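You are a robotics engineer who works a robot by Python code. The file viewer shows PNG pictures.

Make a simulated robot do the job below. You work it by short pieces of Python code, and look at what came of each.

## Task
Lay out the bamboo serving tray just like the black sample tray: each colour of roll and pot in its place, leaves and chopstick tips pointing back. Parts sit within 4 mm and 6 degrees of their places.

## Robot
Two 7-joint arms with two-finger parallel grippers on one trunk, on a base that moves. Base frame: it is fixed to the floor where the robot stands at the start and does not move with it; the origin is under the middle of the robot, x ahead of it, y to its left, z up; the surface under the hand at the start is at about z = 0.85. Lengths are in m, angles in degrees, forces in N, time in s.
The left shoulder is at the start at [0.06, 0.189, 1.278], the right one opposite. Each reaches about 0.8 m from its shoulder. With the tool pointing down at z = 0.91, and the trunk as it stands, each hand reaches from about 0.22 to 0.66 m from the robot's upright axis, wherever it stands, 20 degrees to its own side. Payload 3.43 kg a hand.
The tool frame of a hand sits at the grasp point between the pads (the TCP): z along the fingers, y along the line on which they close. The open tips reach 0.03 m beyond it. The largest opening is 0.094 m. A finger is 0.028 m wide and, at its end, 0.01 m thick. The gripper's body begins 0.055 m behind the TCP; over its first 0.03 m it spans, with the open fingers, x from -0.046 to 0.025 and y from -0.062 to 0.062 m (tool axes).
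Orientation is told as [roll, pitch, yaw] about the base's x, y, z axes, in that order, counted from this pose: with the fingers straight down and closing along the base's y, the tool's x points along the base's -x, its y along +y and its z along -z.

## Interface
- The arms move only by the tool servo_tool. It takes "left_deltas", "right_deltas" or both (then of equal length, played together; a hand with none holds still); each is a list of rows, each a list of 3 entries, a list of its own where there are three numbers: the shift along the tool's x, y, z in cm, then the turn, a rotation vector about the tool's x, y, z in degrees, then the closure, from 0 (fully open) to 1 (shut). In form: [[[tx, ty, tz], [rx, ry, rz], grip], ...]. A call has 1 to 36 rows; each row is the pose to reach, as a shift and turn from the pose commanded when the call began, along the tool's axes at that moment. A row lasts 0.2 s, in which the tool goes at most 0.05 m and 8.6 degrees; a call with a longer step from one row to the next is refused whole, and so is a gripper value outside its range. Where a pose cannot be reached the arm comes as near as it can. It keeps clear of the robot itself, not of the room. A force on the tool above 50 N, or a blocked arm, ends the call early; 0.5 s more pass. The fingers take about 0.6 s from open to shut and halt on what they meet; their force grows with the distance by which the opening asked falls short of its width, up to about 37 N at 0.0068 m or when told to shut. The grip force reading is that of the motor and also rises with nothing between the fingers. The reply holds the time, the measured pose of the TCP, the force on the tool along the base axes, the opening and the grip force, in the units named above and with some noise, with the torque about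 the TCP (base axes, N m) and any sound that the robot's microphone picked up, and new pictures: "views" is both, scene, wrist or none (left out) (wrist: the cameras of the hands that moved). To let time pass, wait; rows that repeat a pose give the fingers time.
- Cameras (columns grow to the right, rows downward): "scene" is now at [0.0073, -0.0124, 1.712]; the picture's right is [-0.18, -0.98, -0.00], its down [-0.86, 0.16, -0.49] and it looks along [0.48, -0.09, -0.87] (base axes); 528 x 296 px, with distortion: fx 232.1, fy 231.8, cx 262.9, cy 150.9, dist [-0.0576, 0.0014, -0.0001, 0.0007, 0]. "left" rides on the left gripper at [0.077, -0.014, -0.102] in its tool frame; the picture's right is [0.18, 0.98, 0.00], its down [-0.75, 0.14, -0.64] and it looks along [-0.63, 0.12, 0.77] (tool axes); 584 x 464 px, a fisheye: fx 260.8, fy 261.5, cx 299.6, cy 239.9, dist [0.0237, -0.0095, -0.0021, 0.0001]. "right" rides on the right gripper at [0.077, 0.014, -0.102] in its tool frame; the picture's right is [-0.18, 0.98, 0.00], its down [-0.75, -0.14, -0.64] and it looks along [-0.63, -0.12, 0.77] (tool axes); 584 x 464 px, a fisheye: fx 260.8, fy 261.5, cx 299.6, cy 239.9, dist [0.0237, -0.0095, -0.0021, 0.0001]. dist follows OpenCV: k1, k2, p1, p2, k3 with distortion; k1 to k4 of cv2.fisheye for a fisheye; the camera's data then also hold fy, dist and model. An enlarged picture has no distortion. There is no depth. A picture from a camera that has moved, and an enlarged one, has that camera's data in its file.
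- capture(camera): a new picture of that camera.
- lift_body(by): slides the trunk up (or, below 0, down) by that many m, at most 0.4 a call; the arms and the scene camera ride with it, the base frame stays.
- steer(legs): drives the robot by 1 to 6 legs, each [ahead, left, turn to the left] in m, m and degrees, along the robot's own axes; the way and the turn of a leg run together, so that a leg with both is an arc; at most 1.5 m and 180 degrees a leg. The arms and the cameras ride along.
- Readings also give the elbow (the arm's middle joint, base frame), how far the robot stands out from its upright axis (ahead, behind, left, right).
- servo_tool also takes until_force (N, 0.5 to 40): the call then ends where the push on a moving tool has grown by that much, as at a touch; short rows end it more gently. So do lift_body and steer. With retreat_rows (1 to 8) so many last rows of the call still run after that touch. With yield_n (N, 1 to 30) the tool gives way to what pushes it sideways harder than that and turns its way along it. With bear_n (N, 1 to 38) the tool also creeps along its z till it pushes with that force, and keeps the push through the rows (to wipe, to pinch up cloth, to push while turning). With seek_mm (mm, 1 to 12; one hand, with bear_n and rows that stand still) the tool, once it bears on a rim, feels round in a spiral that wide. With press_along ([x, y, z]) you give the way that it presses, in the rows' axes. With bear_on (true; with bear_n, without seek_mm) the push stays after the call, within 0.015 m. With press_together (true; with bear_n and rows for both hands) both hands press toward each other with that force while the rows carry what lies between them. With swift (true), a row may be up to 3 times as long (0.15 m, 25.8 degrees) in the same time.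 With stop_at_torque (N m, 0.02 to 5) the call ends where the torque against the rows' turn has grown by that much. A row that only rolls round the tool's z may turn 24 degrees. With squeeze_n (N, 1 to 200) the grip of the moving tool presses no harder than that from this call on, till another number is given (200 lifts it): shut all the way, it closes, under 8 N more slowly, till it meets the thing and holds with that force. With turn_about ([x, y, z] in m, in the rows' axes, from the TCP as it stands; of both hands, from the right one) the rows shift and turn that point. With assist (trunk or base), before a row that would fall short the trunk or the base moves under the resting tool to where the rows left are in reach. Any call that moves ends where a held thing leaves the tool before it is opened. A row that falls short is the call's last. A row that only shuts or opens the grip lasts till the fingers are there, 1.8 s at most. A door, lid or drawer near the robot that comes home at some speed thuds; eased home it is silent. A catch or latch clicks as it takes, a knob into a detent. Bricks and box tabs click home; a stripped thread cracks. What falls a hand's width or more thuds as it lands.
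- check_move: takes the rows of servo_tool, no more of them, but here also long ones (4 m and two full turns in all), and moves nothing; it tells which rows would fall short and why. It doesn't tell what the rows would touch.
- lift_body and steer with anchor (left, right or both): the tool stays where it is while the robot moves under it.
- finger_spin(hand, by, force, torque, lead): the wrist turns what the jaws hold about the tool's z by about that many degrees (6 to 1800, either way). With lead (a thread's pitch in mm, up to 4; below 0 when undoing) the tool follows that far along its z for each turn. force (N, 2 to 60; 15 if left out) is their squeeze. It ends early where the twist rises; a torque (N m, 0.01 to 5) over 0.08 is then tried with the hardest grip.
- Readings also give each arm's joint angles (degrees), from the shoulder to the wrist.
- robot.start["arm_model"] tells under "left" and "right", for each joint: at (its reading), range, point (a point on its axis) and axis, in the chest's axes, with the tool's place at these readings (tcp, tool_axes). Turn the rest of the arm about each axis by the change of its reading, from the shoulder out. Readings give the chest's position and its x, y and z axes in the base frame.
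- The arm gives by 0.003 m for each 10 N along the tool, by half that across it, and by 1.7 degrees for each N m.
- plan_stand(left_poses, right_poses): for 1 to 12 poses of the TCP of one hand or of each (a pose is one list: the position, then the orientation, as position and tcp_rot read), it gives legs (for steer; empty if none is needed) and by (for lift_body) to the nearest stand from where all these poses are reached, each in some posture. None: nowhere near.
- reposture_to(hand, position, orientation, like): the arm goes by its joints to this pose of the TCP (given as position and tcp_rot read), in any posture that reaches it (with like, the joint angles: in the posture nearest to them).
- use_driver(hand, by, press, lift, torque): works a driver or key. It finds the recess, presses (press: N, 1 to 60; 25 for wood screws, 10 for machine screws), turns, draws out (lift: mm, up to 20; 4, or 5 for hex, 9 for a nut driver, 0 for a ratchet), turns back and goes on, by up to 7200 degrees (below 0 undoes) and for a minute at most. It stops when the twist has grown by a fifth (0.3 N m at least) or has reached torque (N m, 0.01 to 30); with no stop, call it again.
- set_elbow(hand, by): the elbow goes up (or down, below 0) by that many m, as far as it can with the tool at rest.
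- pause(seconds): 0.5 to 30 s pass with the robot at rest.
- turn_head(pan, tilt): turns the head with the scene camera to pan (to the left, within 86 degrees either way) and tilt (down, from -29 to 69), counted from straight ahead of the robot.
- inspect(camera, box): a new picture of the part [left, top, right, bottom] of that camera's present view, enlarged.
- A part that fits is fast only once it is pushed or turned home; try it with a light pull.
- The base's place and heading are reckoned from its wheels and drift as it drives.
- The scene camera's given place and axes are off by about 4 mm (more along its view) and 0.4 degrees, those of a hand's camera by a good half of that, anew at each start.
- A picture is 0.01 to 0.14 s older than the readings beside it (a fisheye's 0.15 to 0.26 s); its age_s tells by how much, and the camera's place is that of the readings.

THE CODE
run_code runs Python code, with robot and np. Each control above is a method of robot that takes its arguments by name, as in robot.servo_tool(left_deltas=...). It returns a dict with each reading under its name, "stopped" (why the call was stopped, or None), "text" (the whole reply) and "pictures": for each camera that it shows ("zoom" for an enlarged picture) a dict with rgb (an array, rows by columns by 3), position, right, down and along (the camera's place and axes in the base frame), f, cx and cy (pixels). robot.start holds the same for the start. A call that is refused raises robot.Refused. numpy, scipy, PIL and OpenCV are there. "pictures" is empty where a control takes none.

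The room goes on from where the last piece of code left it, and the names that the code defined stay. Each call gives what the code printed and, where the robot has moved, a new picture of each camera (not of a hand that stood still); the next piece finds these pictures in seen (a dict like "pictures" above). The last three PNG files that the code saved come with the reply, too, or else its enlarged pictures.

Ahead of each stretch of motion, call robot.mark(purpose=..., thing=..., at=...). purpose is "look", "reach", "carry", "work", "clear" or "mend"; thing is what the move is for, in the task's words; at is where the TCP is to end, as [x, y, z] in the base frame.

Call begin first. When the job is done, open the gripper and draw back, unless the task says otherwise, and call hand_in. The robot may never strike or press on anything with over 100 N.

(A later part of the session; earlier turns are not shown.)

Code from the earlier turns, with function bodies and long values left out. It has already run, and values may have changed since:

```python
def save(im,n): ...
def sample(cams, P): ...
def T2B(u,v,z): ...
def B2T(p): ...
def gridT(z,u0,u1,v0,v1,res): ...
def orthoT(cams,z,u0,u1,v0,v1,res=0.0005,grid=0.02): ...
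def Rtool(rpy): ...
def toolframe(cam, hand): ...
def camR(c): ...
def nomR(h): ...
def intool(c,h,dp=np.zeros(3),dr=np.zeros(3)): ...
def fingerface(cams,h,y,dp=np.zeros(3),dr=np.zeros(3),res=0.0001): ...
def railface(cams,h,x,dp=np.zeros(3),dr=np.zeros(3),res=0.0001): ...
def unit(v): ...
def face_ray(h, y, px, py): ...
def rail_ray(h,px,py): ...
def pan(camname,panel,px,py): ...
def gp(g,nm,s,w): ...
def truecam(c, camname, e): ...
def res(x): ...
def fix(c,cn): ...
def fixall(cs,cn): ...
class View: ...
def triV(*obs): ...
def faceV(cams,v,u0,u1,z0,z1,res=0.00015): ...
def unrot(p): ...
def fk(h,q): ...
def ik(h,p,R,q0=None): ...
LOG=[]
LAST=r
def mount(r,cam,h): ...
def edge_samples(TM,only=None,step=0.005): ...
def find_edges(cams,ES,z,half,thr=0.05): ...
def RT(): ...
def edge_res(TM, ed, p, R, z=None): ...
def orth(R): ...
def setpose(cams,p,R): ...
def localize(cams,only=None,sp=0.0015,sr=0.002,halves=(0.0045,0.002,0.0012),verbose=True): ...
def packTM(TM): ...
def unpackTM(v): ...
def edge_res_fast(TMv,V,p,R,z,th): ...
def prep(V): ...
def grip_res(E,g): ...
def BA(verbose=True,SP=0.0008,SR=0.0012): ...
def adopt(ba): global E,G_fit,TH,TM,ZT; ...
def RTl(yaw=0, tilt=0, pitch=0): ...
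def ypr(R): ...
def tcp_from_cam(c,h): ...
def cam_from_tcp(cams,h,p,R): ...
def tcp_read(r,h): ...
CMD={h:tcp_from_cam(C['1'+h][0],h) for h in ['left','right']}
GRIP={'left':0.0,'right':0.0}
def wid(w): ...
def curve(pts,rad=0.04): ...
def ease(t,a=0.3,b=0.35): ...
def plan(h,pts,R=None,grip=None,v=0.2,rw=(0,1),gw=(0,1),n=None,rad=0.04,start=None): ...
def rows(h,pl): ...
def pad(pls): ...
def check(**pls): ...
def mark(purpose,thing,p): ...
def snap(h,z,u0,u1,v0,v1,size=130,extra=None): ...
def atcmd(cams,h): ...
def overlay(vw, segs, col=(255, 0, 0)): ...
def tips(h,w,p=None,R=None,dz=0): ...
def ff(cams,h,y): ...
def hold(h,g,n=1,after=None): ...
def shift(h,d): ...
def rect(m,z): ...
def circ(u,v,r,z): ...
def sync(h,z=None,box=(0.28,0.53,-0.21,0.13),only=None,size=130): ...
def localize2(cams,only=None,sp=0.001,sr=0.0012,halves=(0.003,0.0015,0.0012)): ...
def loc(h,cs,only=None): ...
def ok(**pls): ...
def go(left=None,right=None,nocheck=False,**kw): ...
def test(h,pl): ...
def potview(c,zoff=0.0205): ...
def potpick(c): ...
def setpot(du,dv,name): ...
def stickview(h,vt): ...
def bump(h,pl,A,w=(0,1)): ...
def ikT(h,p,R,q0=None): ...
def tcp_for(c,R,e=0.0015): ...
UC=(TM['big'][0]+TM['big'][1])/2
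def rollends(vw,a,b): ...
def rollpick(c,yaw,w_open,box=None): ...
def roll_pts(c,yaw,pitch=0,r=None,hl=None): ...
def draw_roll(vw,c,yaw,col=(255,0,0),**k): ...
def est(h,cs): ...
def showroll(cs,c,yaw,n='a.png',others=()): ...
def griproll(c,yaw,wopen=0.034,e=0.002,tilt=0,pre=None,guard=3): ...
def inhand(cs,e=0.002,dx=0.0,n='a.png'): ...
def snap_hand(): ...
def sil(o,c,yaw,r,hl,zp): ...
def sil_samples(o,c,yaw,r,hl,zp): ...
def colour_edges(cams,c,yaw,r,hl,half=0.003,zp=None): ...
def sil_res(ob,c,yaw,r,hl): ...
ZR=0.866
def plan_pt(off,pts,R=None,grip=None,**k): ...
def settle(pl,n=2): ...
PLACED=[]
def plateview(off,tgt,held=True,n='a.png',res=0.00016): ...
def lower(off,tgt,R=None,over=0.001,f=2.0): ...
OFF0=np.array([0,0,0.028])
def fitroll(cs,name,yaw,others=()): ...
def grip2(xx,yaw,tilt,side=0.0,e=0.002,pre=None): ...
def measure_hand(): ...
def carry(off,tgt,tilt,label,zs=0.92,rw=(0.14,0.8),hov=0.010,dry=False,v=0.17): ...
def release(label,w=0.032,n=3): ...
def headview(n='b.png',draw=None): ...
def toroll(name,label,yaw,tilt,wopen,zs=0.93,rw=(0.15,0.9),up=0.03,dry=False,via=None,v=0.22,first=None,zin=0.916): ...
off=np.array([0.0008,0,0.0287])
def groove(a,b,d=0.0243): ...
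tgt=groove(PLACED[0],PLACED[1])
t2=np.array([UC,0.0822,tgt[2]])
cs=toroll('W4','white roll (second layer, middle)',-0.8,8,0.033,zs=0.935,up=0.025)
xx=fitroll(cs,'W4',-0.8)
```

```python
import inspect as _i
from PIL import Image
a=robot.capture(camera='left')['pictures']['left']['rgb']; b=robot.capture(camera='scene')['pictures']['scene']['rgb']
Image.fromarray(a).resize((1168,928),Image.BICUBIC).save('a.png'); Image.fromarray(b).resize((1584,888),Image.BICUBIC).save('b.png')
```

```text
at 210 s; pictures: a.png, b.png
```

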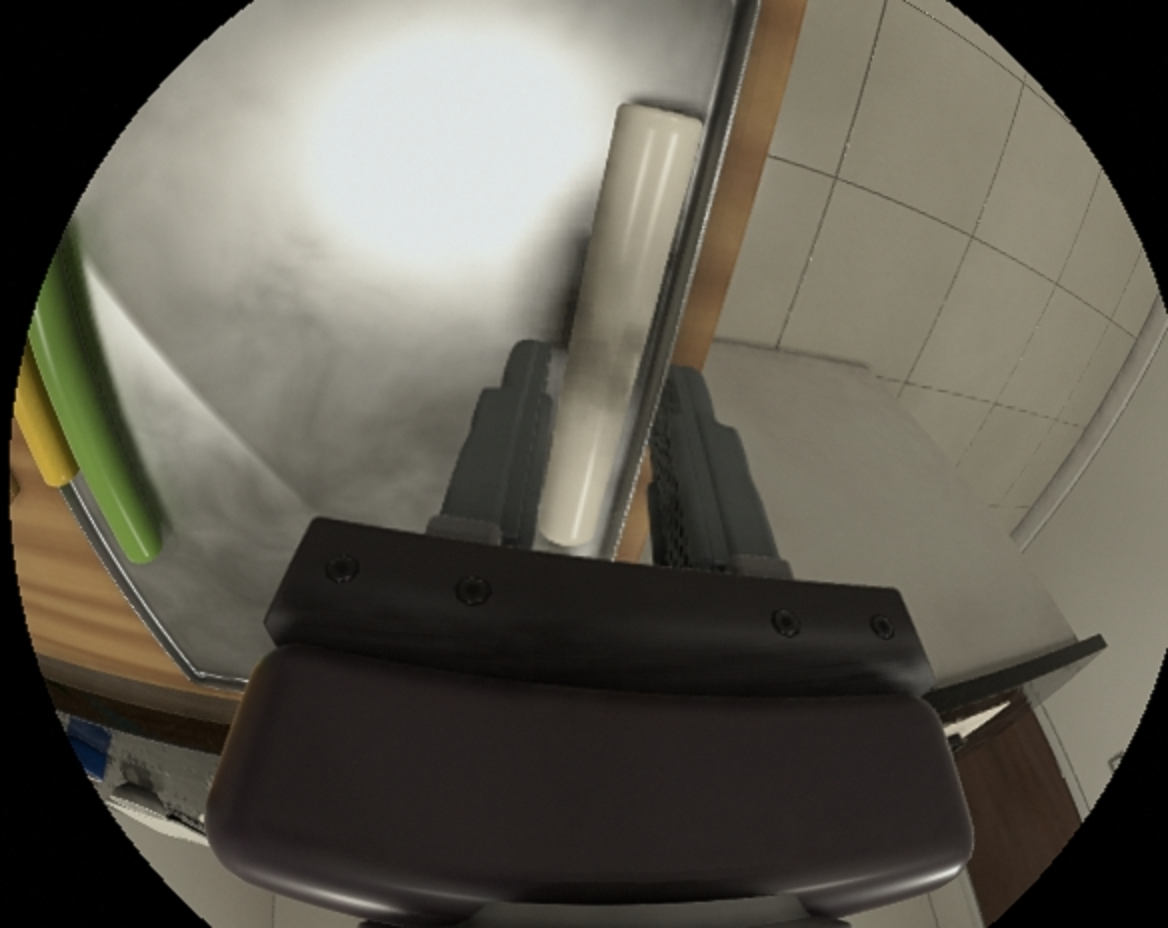

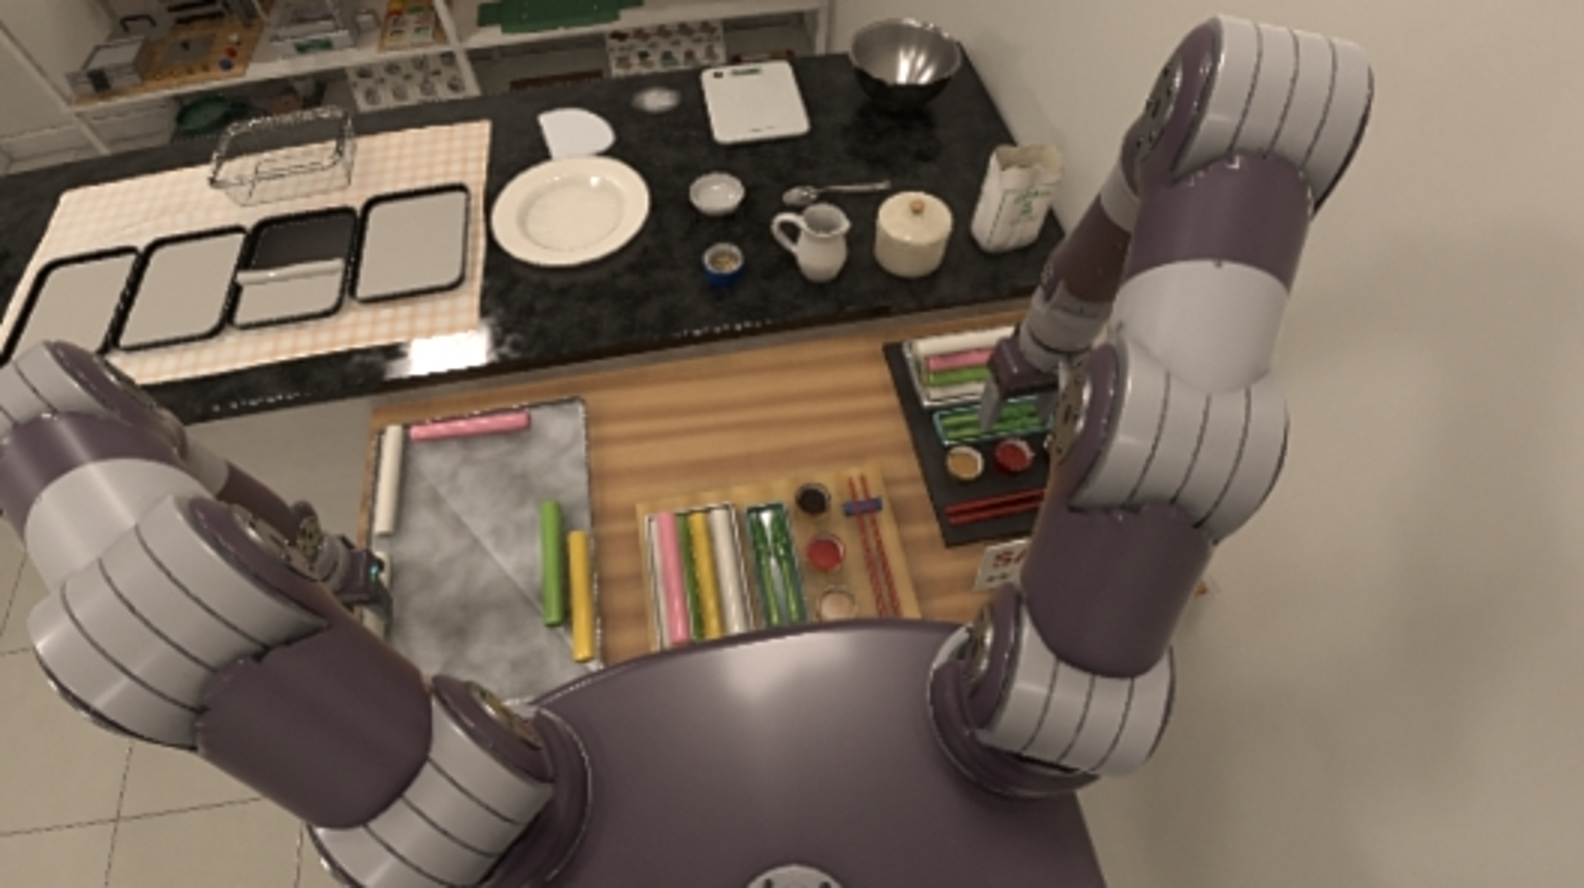

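```python
off=grip2(xx,-1.2,8,e=0.0017); print(off)
```

```text
t 212.0 left at [428.4 455.4 891.3] err [ 2.7 -0.2 -2.7] ypr [-1.3  8.1 -0.1] F [-0.3, -0.2, -0.2] w 0.0329 gf 0.0 chest z 1.2683
["left joints allow a turn about the tool's z of: [250.0, -200.0]"]
t 213.2 left at [428.4 455.8 891.8] err [ 2.7  0.2 -2.2] ypr [-1.31  8.    0.  ] F [-0.5, -0.3, -0.7] w 0.025 gf 7.3 chest z 1.2682
["left joints allow a turn about the tool's z of: [250.0, -200.0]"]
[-0.13, -0.04, 0.01]
est [425.4 456.  893.4] [-1.32  8.02  0.01] est-cmd [-0.3  0.3 -0.6] spread [-0.1  0.5  0.3]
e by readings 2.3 in hand: dx 0.8 dy -0.2 yaw -0.00 e 5.2
[-0.0008  0.      0.0248]
at 213 s; pictures: scene, left, a.png
```

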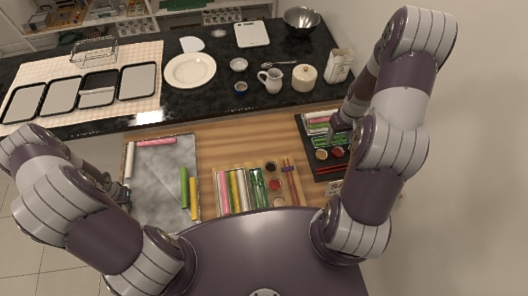

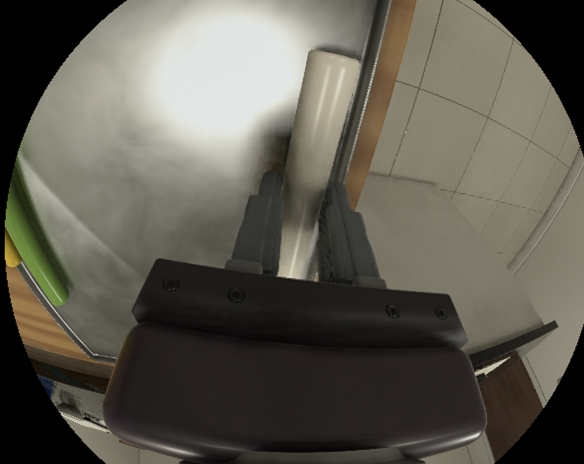

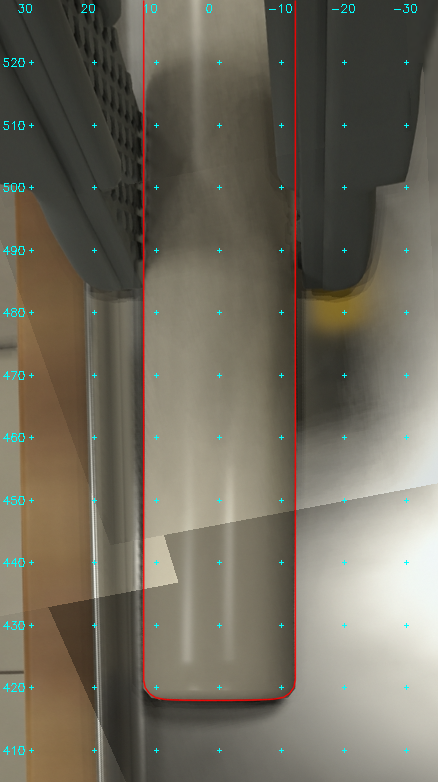

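```python
off=np.array([-0.0008,0,0.03-0.0024])
tgt=groove(PLACED[1],PLACED[2]); print(tgt)
pl=carry(off,tgt,28,'white roll',zs=0.94,hov=0.014,dry=True)
for p,R,g in pl: print(np.round((p+R@off)*1000,1),ypr(R))
```

```text
[0.4025 0.0587 0.8953]
23 (True, 'every row is in reach')
[426.6 459.5 871.9] [-1.2  8.   0. ]
[426.6 459.5 882.3] [-1.2  8.   0. ]
[426.6 459.5 897.9] [-1.2  8.   0. ]
[426.6 459.  918.6] [-1.2  8.   0. ]
[425.7 444.2 938.1] [-1.19  8.18  0.  ]
[423.8 413.5 940. ] [-1.09  9.91  0.02]
[421.9 380.9 940. ] [-0.96 12.16  0.04]
[419.9 348.3 940. ] [-0.83 14.41  0.05]
[418.  315.7 940. ] [-0.7  16.66  0.05]
[416.  283.1 940. ] [-0.56 18.91  0.06]
[414.  250.5 940. ] [-0.43 21.16  0.05]
[412.1 217.9 940. ] [-0.29 23.41  0.04]
[410.1 185.3 940. ] [-0.15 25.66  0.02]
[408.2 152.8 940. ] [-0.02 27.62  0.  ]
[406.4 123.  940. ] [ 0. 28. -0.]
[404.8  97.6 940. ] [ 0. 28. -0.]
[403.6  76.7 939.2] [ 0. 28. -0.]
[402.7  62.5 931.5] [ 0. 28. -0.]
[402.5  58.8 920.2] [ 0. 28. -0.]
[402.5  58.7 912.5] [ 0. 28. -0.]
[402.5  58.7 909.3] [ 0. 28. -0.]
[402.5  58.7 909.3] [ 0. 28. -0.]
[402.5  58.7 909.3] [ 0. 28. -0.]
at 213 s; pictures: scene
```

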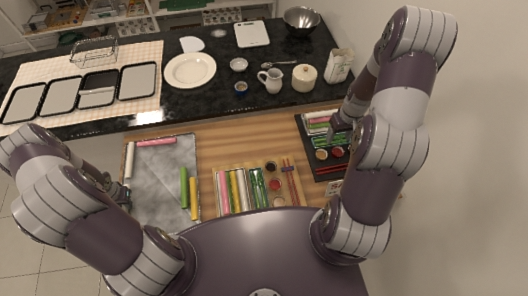

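```python
r=carry(off,tgt,28,'white roll',zs=0.938,hov=0.014)
cur,c=plateview(off,tgt)
```

```text
t 218.5 left at [405.5  45.2 930.5] err [ 3.8 -0.5 -3.2] ypr [ 0.09 28.3  -0.  ] F [0.5, -0.4, -0.2] w 0.025 gf 7.2 chest z 1.2692
["left joints allow a turn about the tool's z of: [250.0, -100.0]"]
[-45.2, 28.7, 66.5, 67.3, -29.4, 42.3, 71.9]
loc n 155 med|e| 0.18 dp [ 0.   0.  -1.2] dr [-0.03 -0.01 -0.01] | left true tcp [402.1  42.9 931.4] [ 0.1  28.22 -0.02] true-cmd [ 0.4 -2.9 -2.3]
est [402.2  44.8 932.7] [ 0.1  28.28 -0.01] est-cmd [ 0.5 -0.9 -1. ] spread [ 0.3  1.6 -0.8]
held centre [402.9  55.9 907.1] to go [ -0.4   2.8 -11.7]
at 219 s; pictures: scene, left, a.png
```

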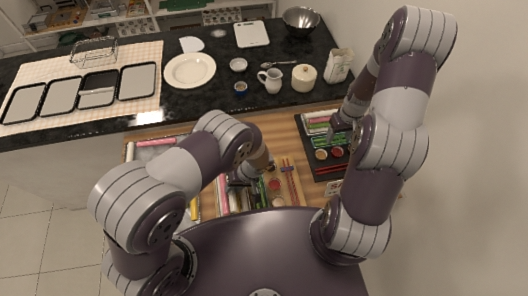

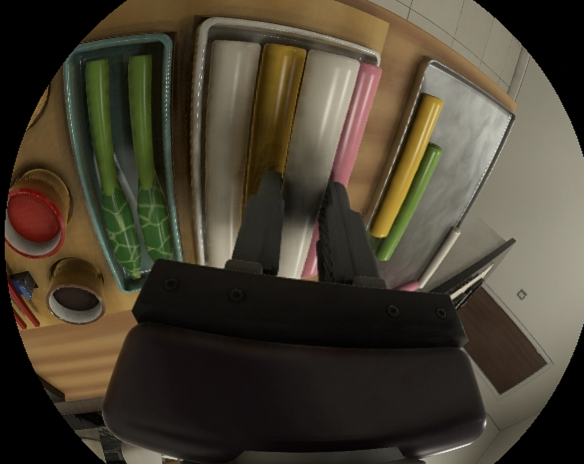

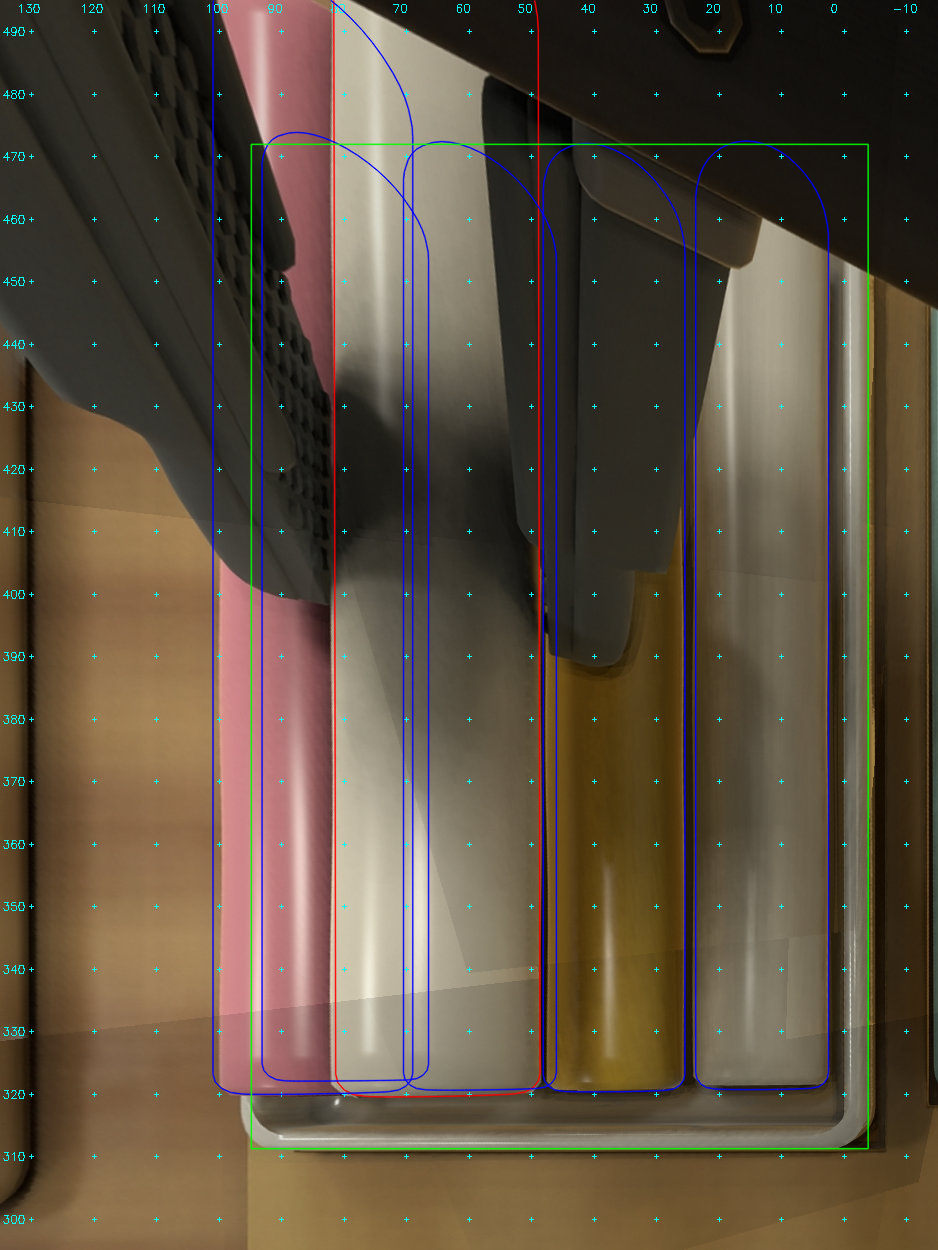

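```python
r=lower(off,tgt+[0,-0.0007,0.0028],RTl(0,28),over=0.0,f=1.5); print(r['left_ft_force'])
```

```text
t 220.5 left at [405.3  46.9 921.3] err [ 3.6  1.9 -1.2] ypr [ 0.09 28.3  -0.  ] F [0.3, -0.5, 0.3] w 0.025 gf 6.7 chest z 1.2692
STOPPED stopped in row 6 (left hand): the force on the tool changed by as much as was asked; the commanded pose now lies on the row's line, as far along as the tool got
["left joints allow a turn about the tool's z of: [250.0, -100.0]", "stopped in row 6 (left hand): the force on the tool changed by as much as was asked; the commanded pose now lies on the row's line, as far along as the tool got"]
roll centre z about 0.8987306464370937
[0.3, -0.5, 0.3]
at 221 s; pictures: scene, left
```

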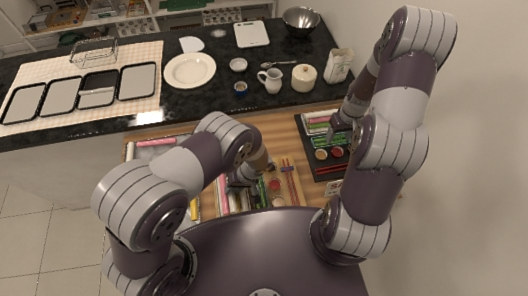

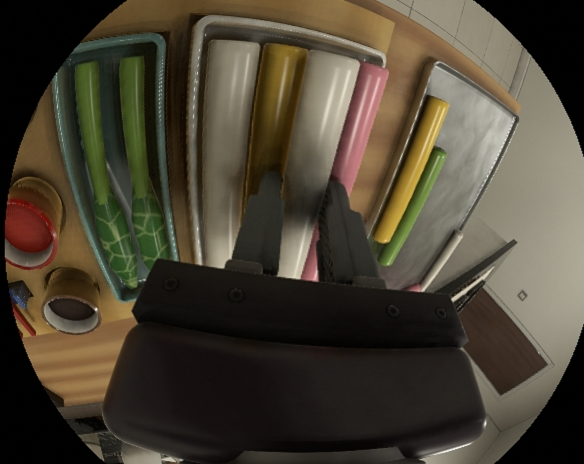

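```python
keep=CMD['left']; cur,c=plateview(off,tgt); print(keep[0],CMD['left'][0])
```

```text
loc n 145 med|e| 0.18 dp [ 0.3 -0.  -0.3] dr [-0.03 -0.    0.05] | left true tcp [402.   46.1 922.7] [ 0.14 28.24 -0.1 ] true-cmd [ 0.3  1.1 -0.4]
est [401.9  47.3 923.4] [ 0.09 28.28 -0.05] est-cmd [0.2 2.2 0.3] spread [ 0.5  0.1 -0.5]
held centre [402.8  59.2 898.4] to go [-0.3 -0.5 -3.1]
[0.4017 0.045  0.9231] [0.402  0.0461 0.9227]
at 221 s; pictures: a.png
```

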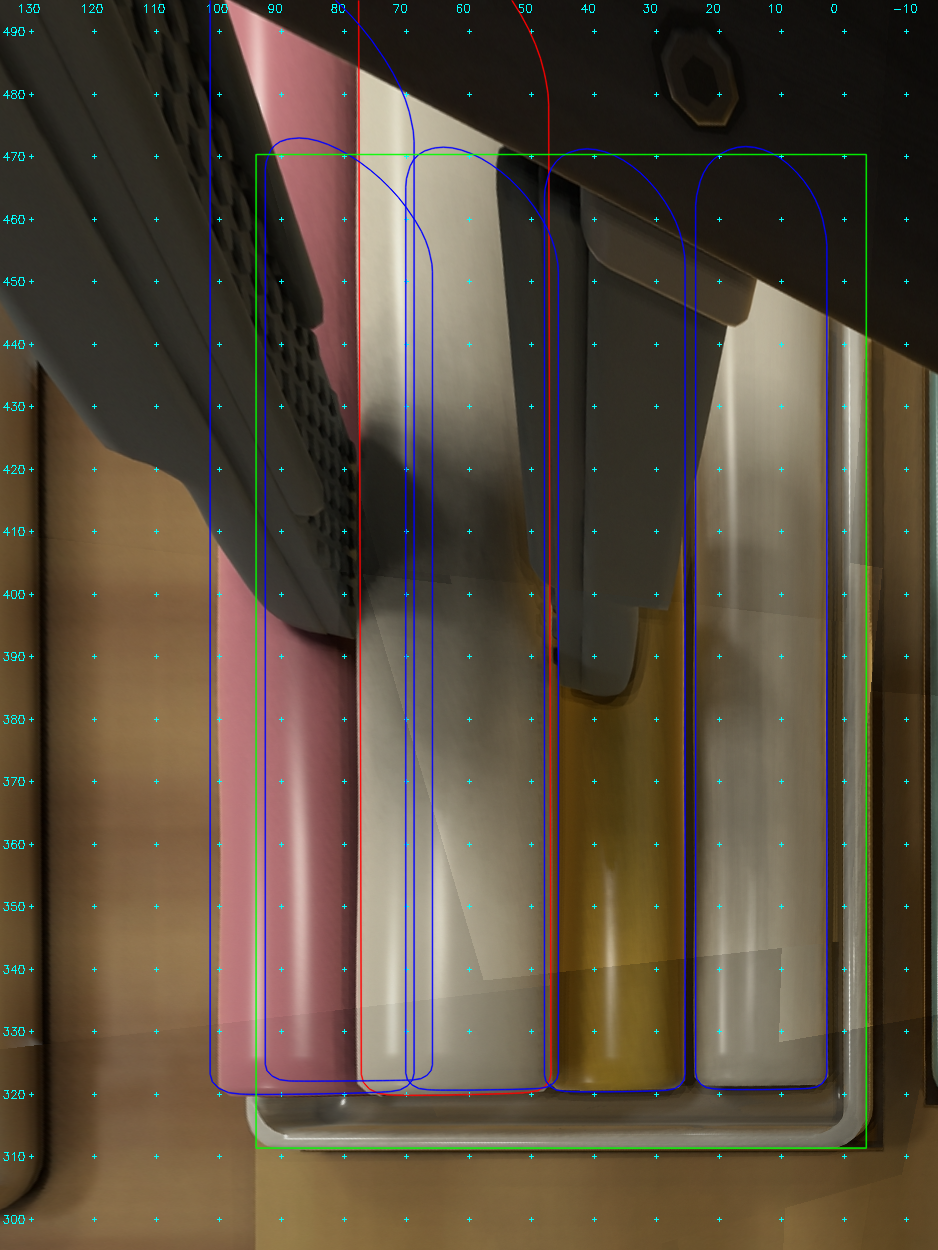

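```python
r=release('white roll',w=0.033); print(r.get('left_mean force'))
cur,c=plateview(off,tgt,held=False)
```

```text
t 221.5 left at [405.6  45.3 923.2] err [ 3.6 -0.8  0.5] ypr [-0.07 27.9   0.11] F [-1.8, -1.2, 4.9] w 0.0328 gf 0.0 chest z 1.269
["left joints allow a turn about the tool's z of: [250.0, -100.0]"]
[-1.24, -1.47, 4.79]
loc n 150 med|e| 0.17 dp [-0.7  1.3 -0.1] dr [0.06 0.02 0.01] | left true tcp [402.1  45.7 923.5] [-0.06 27.82  0.17] true-cmd [ 0.1 -0.4  0.7]
est [402.6  45.5 924.5] [-0.06 27.83  0.13] est-cmd [ 0.7 -0.6  1.7] spread [-0.3  0.3  1. ]
at 222 s; pictures: scene, left, a.png
```

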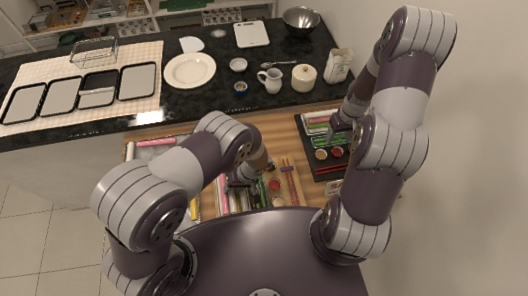

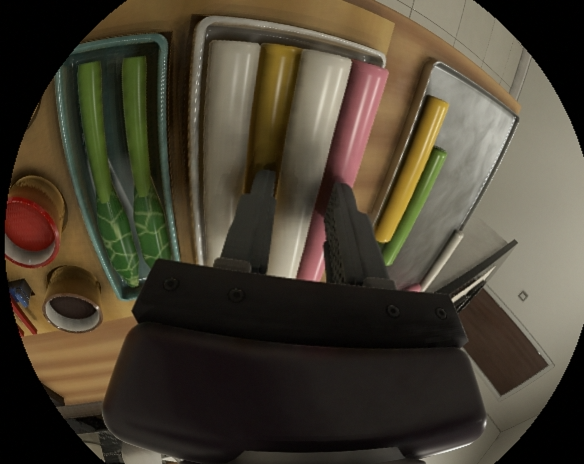

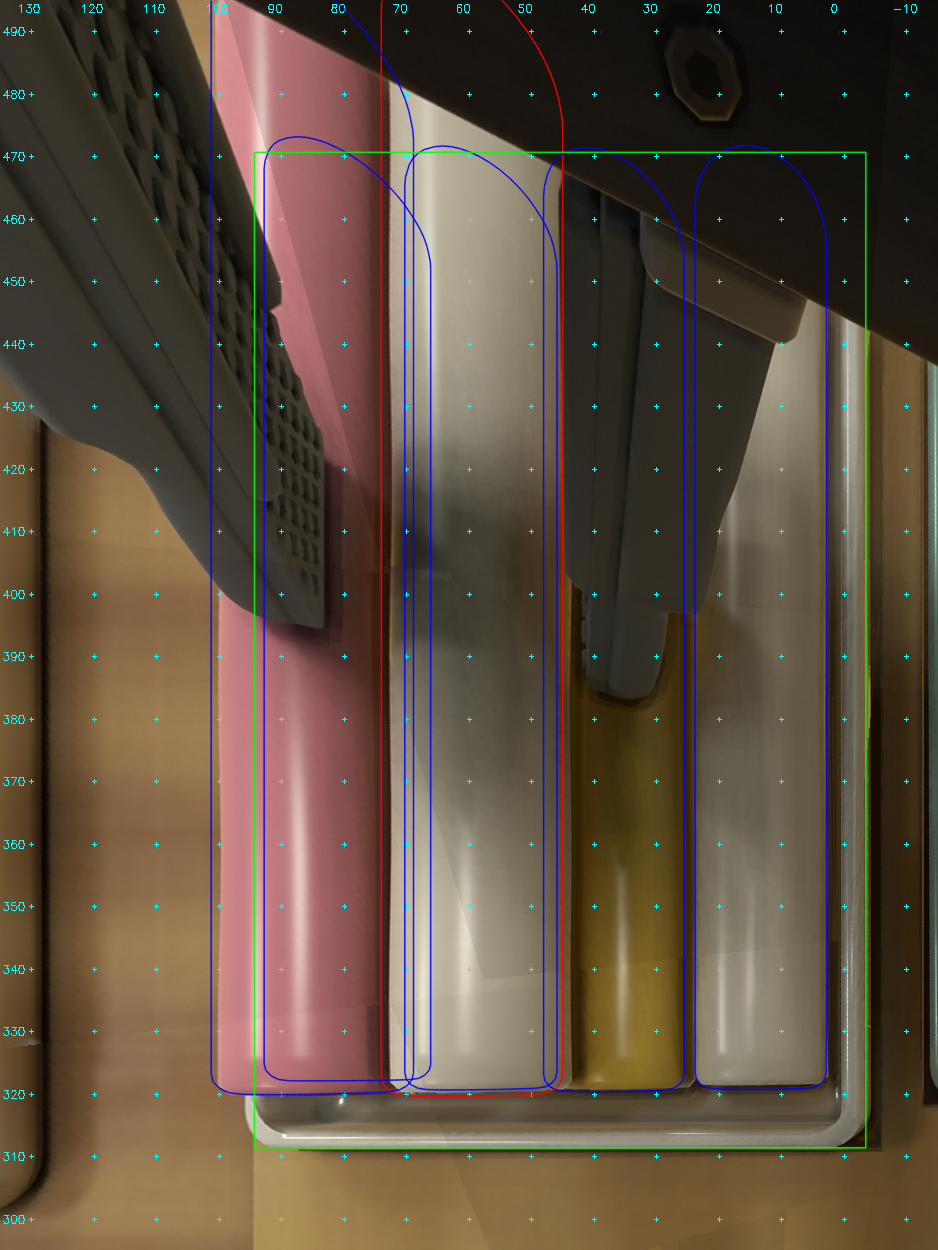

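```python
PLACED[2]=np.array([0.4025,0.0442,0.8745]); PLACED[4]=np.array([0.4028,0.0832,0.8950]); PLACED.append(np.array([0.403,0.0575,0.8945]))
for l in LOG[-60:]:
    if 'left_joint angles' in l:
        p,R=tcp_read(l,'left'); print(round(l['t'],1),np.round(p*1000),ypr(R),l['left_joint angles'])
```

```text
87.6 [398. 147. 914.] [-0.61  0.2   0.1 ] [-11.5, 18.2, 72.5, 90.3, 10.3, -1.0, 1.0]
89.9 [398. 147. 914.] [-0.61  0.2   0.1 ] [-11.5, 18.2, 72.5, 90.3, 10.3, -1.0, 1.0]
92.3 [398. 147. 914.] [-0.61  0.2   0.1 ] [-11.5, 18.2, 72.5, 90.3, 10.3, -1.0, 0.9]
94.1 [398. 147. 914.] [-0.61  0.2   0.1 ] [-11.5, 18.3, 72.4, 90.3, 10.3, -1.0, 0.9]
94.9 [398. 147. 914.] [-0.61  0.2   0.1 ] [-11.5, 18.3, 72.4, 90.3, 10.3, -1.0, 0.9]
99.4 [398. 147. 914.] [-0.61  0.2   0.1 ] [-11.4, 18.1, 71.3, 91.6, 10.5, -0.9, 0.7]
101.1 [397. 147. 914.] [-0.61  0.2   0.1 ] [-11.4, 18.0, 71.4, 91.6, 10.5, -1.0, 0.8]
102.4 [398. 147. 914.] [-0.61  0.2   0.1 ] [-11.4, 18.0, 71.3, 91.6, 10.5, -1.0, 0.7]
104.3 [398. 147. 914.] [-0.61  0.2   0.1 ] [-11.4, 18.1, 71.3, 91.6, 10.5, -0.9, 0.7]
105.3 [398. 147. 914.] [-0.61  0.2   0.1 ] [-11.4, 18.1, 71.3, 91.5, 10.5, -0.9, 0.7]
106.1 [398. 147. 914.] [-0.61  0.2   0.1 ] [-11.4, 18.1, 71.3, 91.5, 10.5, -0.9, 0.7]
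110.2 [391. 150. 891.] [-1.21  0.2  -0.2 ] [-10.9, 18.3, 79.3, 83.7, 7.9, -1.6, 2.4]
111.5 [391. 151. 882.] [-1.21  0.2  -0.2 ] [-10.9, 19.7, 81.0, 80.9, 7.1, -1.8, 3.1]
113.3 [392. 151. 882.] [-1.01  0.    0.  ] [-10.7, 17.6, 84.4, 77.9, 5.6, 0.1, 4.4]
117.2 [ 385. -157.  908.] [-0.11  0.   -3.2 ] [-58.7, 39.4, 59.0, 54.1, -6.3, 25.9, 64.7]
118.4 [ 381. -158.  899.] [-0.11  0.   -3.2 ] [-59.1, 41.2, 58.7, 53.1, -6.4, 25.4, 65.3]
119.0 [ 382. -157.  899.] [-0.01  0.   -3.1 ] [-59.0, 41.2, 58.6, 53.1, -6.4, 25.5, 65.2]
120.4 [ 383. -188.  914.] [-0.01  0.1  -3.1 ] [-61.0, 43.9, 54.1, 50.1, -5.5, 30.6, 66.1]
121.7 [ 382. -186.  899.] [ 1.57 -0.2  -3.2 ] [-60.9, 46.2, 54.3, 48.9, -5.8, 28.9, 67.9]
123.4 [ 383. -186.  900.] [ 1.68 -0.1  -3.5 ] [-61.1, 46.2, 54.2, 48.9, -6.3, 29.0, 68.6]
124.8 [ 382. -177.  905.] [ 0.08 -0.1  -3.4 ] [-60.4, 43.2, 55.9, 51.4, -6.3, 27.9, 66.5]
126.1 [ 382. -176.  906.] [ 0.09  0.   -3.3 ] [-60.4, 42.8, 55.9, 51.7, -6.3, 28.0, 66.4]
130.0 [570. 310. 918.] [ 9.09 -0.1  -0.1 ] [16.2, 41.0, 52.9, 57.4, 0.3, 28.6, -6.9]
131.3 [564. 308. 892.] [ 9.59 -0.1   0.  ] [16.1, 45.0, 53.1, 55.5, 0.2, 26.3, -6.3]
133.1 [565. 309. 893.] [9.59 0.   0.1 ] [16.1, 45.0, 53.0, 55.5, 0.0, 26.6, -6.1]
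136.5 [401.  83. 910.] [ 0.01 22.    0.22] [-37.8, 19.9, 82.1, 63.6, -32.5, 32.8, 68.5]
138.4 [405.  85. 899.] [ 0.17 21.9  -0.22] [-37.2, 22.2, 82.3, 61.5, -33.8, 32.1, 69.5]
139.2 [405.  85. 899.] [ 0.13 21.9  -0.11] [-37.4, 22.3, 82.2, 61.5, -33.6, 32.3, 69.4]
144.0 [385. 348. 920.] [89.18  4.9   0.1 ] [32.9, 13.8, 79.0, 75.4, -9.4, 16.1, 65.8]
145.9 [383. 347. 893.] [89.58  4.9   0.1 ] [32.9, 19.2, 80.4, 71.1, -11.1, 13.6, 68.1]
147.0 [383. 347. 893.] [89.58  5.    0.1 ] [33.0, 19.2, 80.4, 71.1, -11.2, 13.8, 68.2]
152.9 [405.  54. 910.] [ 0.39 30.    0.  ] [-44.8, 31.9, 71.2, 59.6, -30.6, 43.9, 72.8]
154.5 [406.  54. 900.] [-0.26 29.7  -0.12] [-44.7, 33.4, 71.5, 58.7, -31.2, 42.7, 72.9]
155.5 [406.  54. 901.] [-0.43 29.8   0.23] [-44.7, 33.4, 71.4, 58.7, -31.1, 42.8, 72.7]
160.6 [424. 349. 920.] [90.7  6.4 -0.1] [29.0, 19.4, 74.0, 69.3, -7.6, 23.1, 69.3]
162.5 [422. 348. 891.] [90.18  6.    0.1 ] [29.3, 25.2, 74.8, 65.7, -8.2, 19.7, 69.2]
163.6 [421. 350. 891.] [90.18  6.1   0.1 ] [29.3, 25.1, 74.8, 65.7, -8.4, 19.9, 69.3]
169.4 [405.  27. 910.] [-0.17 29.8   0.12] [-47.6, 34.2, 68.0, 57.9, -27.4, 46.3, 71.6]
170.9 [404.  29. 899.] [ 0.22 30.3  -0.46] [-47.8, 36.6, 68.1, 56.4, -28.4, 45.8, 73.1]
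172.0 [405.  30. 900.] [ 0.06 29.8  -0.35] [-47.6, 36.2, 68.1, 56.7, -28.2, 45.7, 72.5]
175.5 [533. 382. 920.] [-11.81   0.3    0.1 ] [27.1, 51.2, 26.7, 81.8, -0.7, 20.0, -37.9]
177.2 [533. 383. 892.] [-12.32  -0.3   -0.3 ] [27.3, 56.2, 26.8, 78.2, 1.3, 18.7, -40.4]
179.1 [535. 381. 891.] [-12.32  -0.3   -0.2 ] [27.1, 56.2, 26.7, 78.1, 1.1, 18.8, -40.1]
184.0 [405.  12. 915.] [-0.13 11.6   0.1 ] [-42.4, 27.5, 64.0, 74.9, -22.5, 22.8, 64.1]
186.0 [406.  14. 910.] [ 0.19 12.1   0.  ] [-42.4, 28.4, 64.0, 74.1, -23.0, 23.3, 65.0]
187.0 [406.  14. 911.] [ 0.19 12.1   0.  ] [-42.3, 28.5, 63.9, 74.1, -23.0, 23.4, 64.9]
188.3 [406.  14. 910.] [ 0.21 11.8  -0.1 ] [-42.2, 28.4, 64.0, 74.2, -22.9, 23.0, 64.7]
189.4 [405.  17. 912.] [ 0.19 11.6  -0.  ] [-41.4, 28.0, 64.3, 74.7, -23.0, 22.3, 64.1]
194.7 [332. 323. 918.] [90.01 12.9  -0.1 ] [31.2, 13.8, 76.8, 85.7, -24.4, 16.0, 83.3]
196.5 [327. 324. 892.] [89.89 13.   -0.  ] [32.1, 18.2, 80.2, 79.6, -27.9, 14.5, 85.9]
197.4 [327. 325. 892.] [89.89 13.1   0.  ] [32.1, 18.3, 80.1, 79.6, -27.8, 14.7, 85.9]
203.1 [407.  78. 936.] [ 0.15 10.1   0.2 ] [-31.6, 18.1, 66.9, 85.9, -30.1, 16.9, 61.8]
205.4 [407.  78. 922.] [-0.28 10.1  -0.2 ] [-32.0, 19.4, 69.4, 82.8, -32.8, 16.1, 64.3]
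206.4 [405.  78. 923.] [-0.3 10.1 -0.1] [-31.9, 19.6, 69.3, 82.7, -32.7, 16.1, 64.2]
210.3 [428. 451. 919.] [-0.8  7.6 -0.1] [41.3, 41.9, 36.8, 91.5, -51.4, 7.2, 9.3]
212.0 [428. 455. 891.] [-1.3  8.1 -0.1] [41.5, 44.0, 43.4, 82.9, -55.1, 7.1, 12.3]
213.2 [428. 456. 892.] [-1.31  8.    0.  ] [41.6, 44.3, 42.8, 83.2, -54.9, 7.2, 11.9]
218.5 [405.  45. 930.] [ 0.09 28.3  -0.  ] [-45.2, 28.7, 66.5, 67.3, -29.4, 42.3, 71.9]
220.5 [405.  47. 921.] [ 0.09 28.3  -0.  ] [-44.9, 30.3, 66.8, 66.3, -30.0, 41.4, 72.4]
221.5 [406.  45. 923.] [-0.07 27.9   0.11] [-44.8, 30.0, 66.8, 66.5, -29.8, 41.3, 72.0]
at 222 s; pictures: none, as the robot has not moved
```

```python
q=np.array(LAST['left_joint angles'])
for tilt in (8,0,-8):
    pl=toroll('G1','green roll',0.2,tilt,0.033,zs=0.94,dry=True,up=0.03)
    qq=q.copy(); out=[]
    for p,R,g in pl:
        s=ikT('left',p,R,qq); qq=s[0] if isinstance(s,tuple) else s; out.append(np.round(qq))
    print(tilt); 
    for (p,R,g),o in list(zip(pl,out))[::2]: print(np.round((p+R@OFF0)*1000),ypr(R),o)
```

```text
10 (True, 'every row is in reach')
8
[402.  53. 909.] [-0.06 27.82  0.17] [-46.  29.  66.  67. -28.  42.  72.]
[420. 103. 937.] [ 0.01 23.16  0.12] [-35.  17.  70.  77. -33.  35.  66.]
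[443. 181. 925.] [ 0.14 13.22  0.04] [-13.  13.  72.  83. -40.  20.  52.]
[458. 232. 902.] [ 0.2  8.  -0. ] [  1.  21.  66.  83. -41.  12.  40.]
[458. 233. 894.] [ 0.2  8.  -0. ] [  1.  22.  68.  81. -42.  12.  40.]
10 (True, 'every row is in reach')
0
[402.  53. 910.] [-0.06 27.82  0.17] [-46.  29.  66.  67. -28.  42.  72.]
[420. 105. 937.] [ 0.01 21.28  0.12] [-34.  15.  70.  79. -33.  33.  65.]
[443. 185. 925.] [0.14 7.32 0.03] [ -8.  15.  66.  90. -34.  13.  42.]
[458. 237. 903.] [ 0.2  0.  -0. ] [ 8. 26. 57. 90. -0.  7. -8.]
[458. 237. 894.] [ 0.2  0.  -0. ] [ 8. 28. 58. 89. -0.  6. -8.]
11 (True, 'every row is in reach')
-8
[402.  54. 908.] [-0.06 27.82  0.17] [-46.  29.  66.  67. -29.  42.  72.]
[416.  93. 937.] [-0.01 22.4   0.13] [-37.  17.  69.  77. -32.  35.  66.]
[437. 166. 928.] [0.11 6.42 0.05] [-11.  14.  65.  91. -31.  12.  42.]
[455. 232. 916.] [ 0.2  -7.93  0.  ] [ 14.  10.  80.  73.  22.  21. -34.]
[458. 241. 894.] [ 0.2 -8.   0. ] [ 15.  15.  81.  68.  23.  20. -37.]
[458. 241. 894.] [ 0.2 -8.   0. ] [ 15.  15.  81.  68.  23.  20. -37.]
at 222 s; pictures: scene
```

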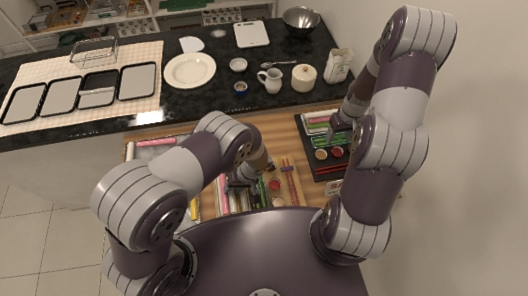

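```python
cs=toroll('G1','green roll',0.2,-10,0.033,zs=0.94,up=0.033,v=0.17,rw=(0.2,0.88))
xx=fitroll(cs,'G1',0.2,others=('Y1',))
```

```text
t 224.9 left at [461.5 248.2 920.9] err [ 3.1  1.7 -0.2] ypr [-0.25 -9.9  -0.2 ] F [0.4, -0.5, 1.6] w 0.0332 gf 0.2 chest z 1.2686
["left joints allow a turn about the tool's z of: [140.0, -280.0]"]
[16.8, 19.2, 73.5, 72.9, 30.1, 19.4, -45.4]
est [458.7 248.3 922.9] [-0.19 -9.9  -0.22] est-cmd [0.4 1.9 1.7] spread [-0.7  0.5 -0.4]
roll [459.4 237.9] yaw 0.4 z 866.2 vs earlier [1.  1.2] med 0.17
at 225 s; pictures: scene, left, a.png
```

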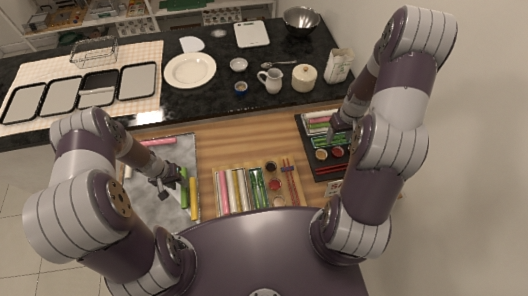

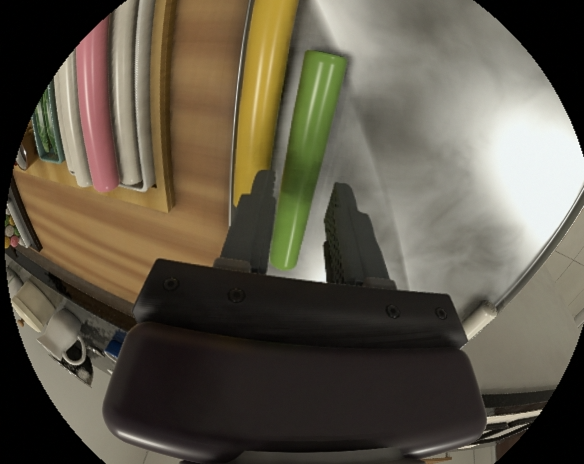

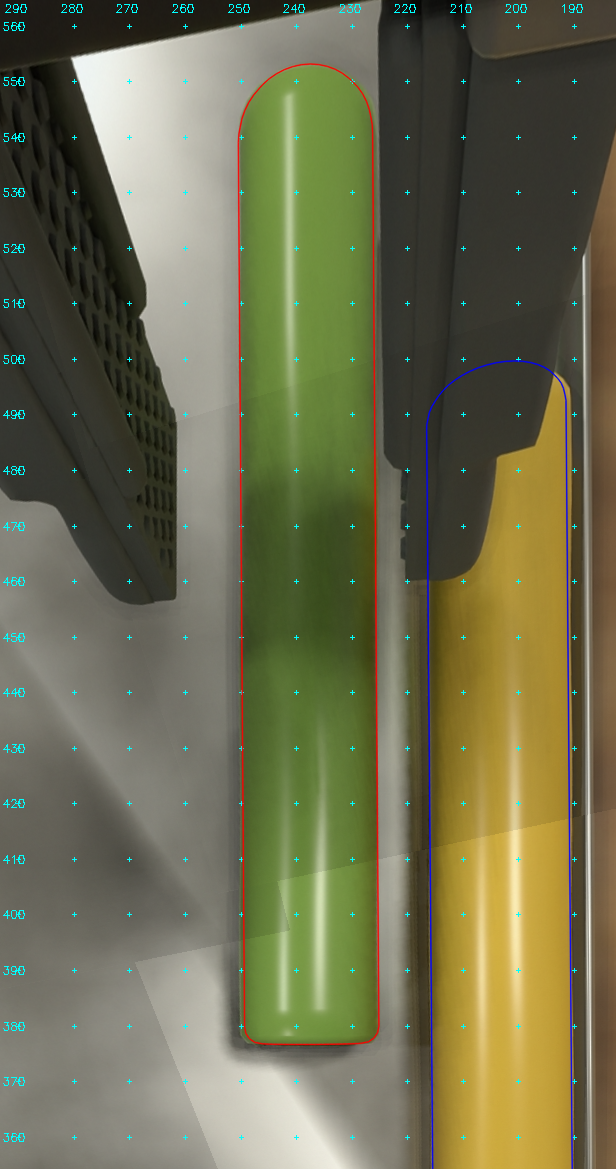

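```python
R=RTl(0.4,-10); c=np.array([xx[0],xx[1],ZR])
P=lambda s,e: c+R[:,1]*s/1000-R[:,2]*(0.03-e/1000)
pl=plan('left',[P(3.6,-15),P(3.6,-4.5)],R,v=0.035,rad=0.006,rw=(0,0.4))
pl+=[(P(s,e),R,GRIP['left']) for s,e in ((3.9,-2.5),(4.8,-0.6),(5.4,0.9),(5.6,1.8))]
r=go(left=pl,until_force=2.5,views='none')
if not r['stopped']:
    r=go(left=hold('left',1.0,2),squeeze_n=8); print(r.get('left_mean force'))
    off=measure_hand(); print(off)
cur=headview()
```

```text
t 227.0 left at [463.4 246.6 890.5] err [ 4.1 -1.7 -2.3] ypr [ 0.4 -9.9  0.1] F [0.8, 0.4, 0.2] w 0.0332 gf 0.1 chest z 1.2686
["left joints allow a turn about the tool's z of: [130.0, -290.0]"]
t 228.8 left at [462.8 247.9 890.2] err [ 3.5 -0.5 -2.6] ypr [ 0.42 -9.9   0.2 ] F [-0.4, -0.5, 1.1] w 0.0251 gf 7.2 chest z 1.2687
["left joints allow a turn about the tool's z of: [130.0, -290.0]"]
[0.19, -0.13, 0.33]
est [459.8 247.9 891.9] [ 0.45 -9.9   0.2 ] est-cmd [ 0.5 -0.4 -0.9] spread [-0.2  0.7  0.2]
e by readings 3.7 in hand: dx -1.4 dy -0.0 yaw 0.19 e 4.4
[0.0014 0.     0.0256]
loc n 252 med|e| mm 0.11 dpT [-2.7  2.8 -0.1] drT [-0.17 -0.04 -0.03]
at 229 s; pictures: scene, left, a.png, b.png
```

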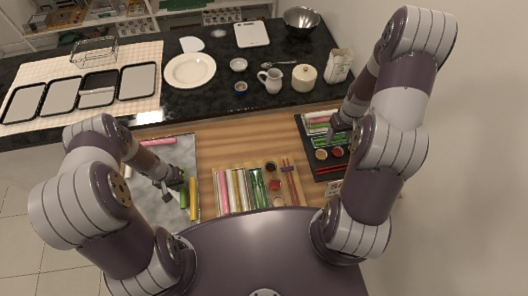

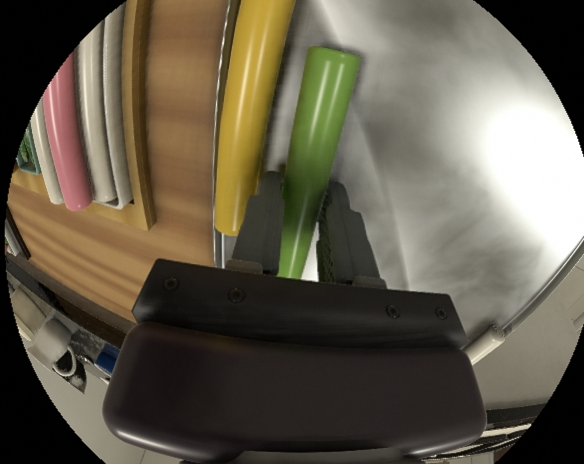

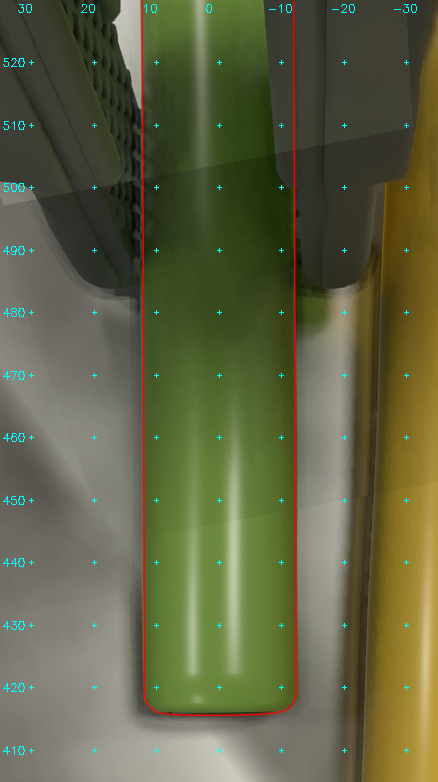

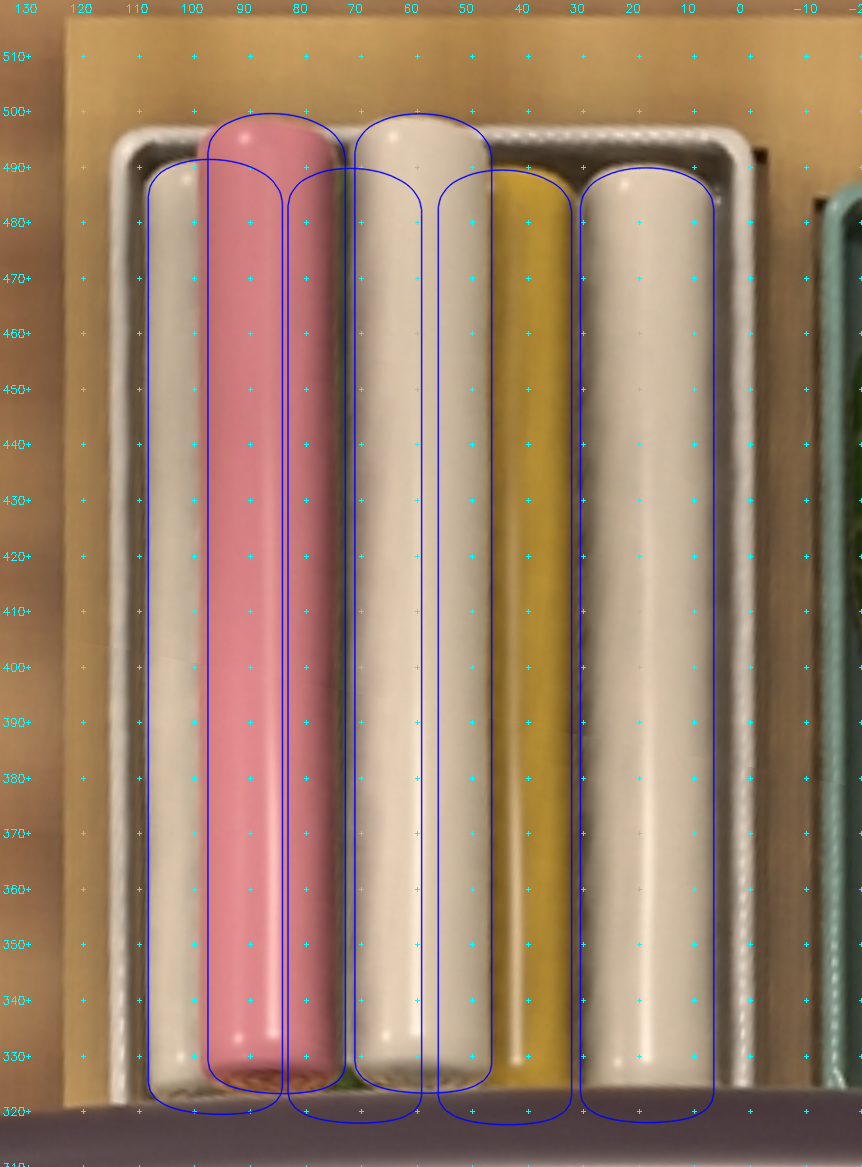

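```python
PLACED[4]=np.array([0.4028,0.0843,0.8942]); PLACED[5]=np.array([0.403,0.0576,0.8942])
off=np.array([0.0014,0,0.03-0.0039])
tgt=groove(PLACED[2],PLACED[3],0.0238); print(tgt)
pl=carry(off,tgt,28,'green roll',zs=0.94,hov=0.016,dry=True,rw=(0.12,0.75))
qq=np.array(LAST['left_joint angles'])
for p,R,g in pl:
    qq=ikT('left',p,R,qq)[0]; print(np.round((p+R@off)*1000,1),ypr(R),np.round(qq))
```

```text
[0.4025 0.0314 0.8946]
15 (True, 'every row is in reach')
[458.  243.8 873.9] [  0.4 -10.    0. ] [ 17.  24.  75.  68.  32.  18. -47.]
[458.  243.8 889.2] [  0.4 -10.    0. ] [ 17.  21.  74.  71.  31.  19. -46.]
[458.  243.8 912.9] [ 0.39 -9.14 -0.  ] [ 16.  17.  72.  77.  27.  19. -42.]
[454.2 229.3 938. ] [ 0.32 -2.38 -0.02] [  9.  12.  67.  86.   9.  15. -17.]
[445.9 197.7 940. ] [ 0.25  4.81 -0.03] [ -3.   4.  79.  81. -16.  18.  19.]
[437.6 166.  940. ] [ 0.17 12.01 -0.03] [-15.   1.  85.  75. -28.  26.  41.]
[429.3 134.2 940. ] [ 0.1  19.2  -0.03] [-27.   4.  86.  69. -31.  34.  55.]
[421.  102.4 940. ] [ 0.02 26.31 -0.01] [-37.  11.  83.  63. -31.  44.  63.]
[412.9  71.3 940. ] [-0. 28. -0.] [-42.  16.  80.  59. -28.  48.  66.]
[406.3  46.  938.5] [-0. 28. -0.] [-46.  19.  78.  57. -25.  50.  67.]
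[402.8  32.5 926.8] [-0. 28. -0.] [-48.  23.  77.  54. -24.  50.  68.]
[402.5  31.4 915.2] [-0. 28. -0.] [-48.  26.  77.  53. -24.  50.  68.]
[402.5  31.4 910.6] [-0. 28. -0.] [-48.  27.  77.  52. -24.  49.  68.]
[402.5  31.4 910.6] [-0. 28. -0.] [-48.  27.  77.  52. -24.  49.  68.]
[402.5  31.4 910.6] [-0. 28. -0.] [-48.  27.  77.  52. -24.  49.  68.]
at 229 s; pictures: scene
```

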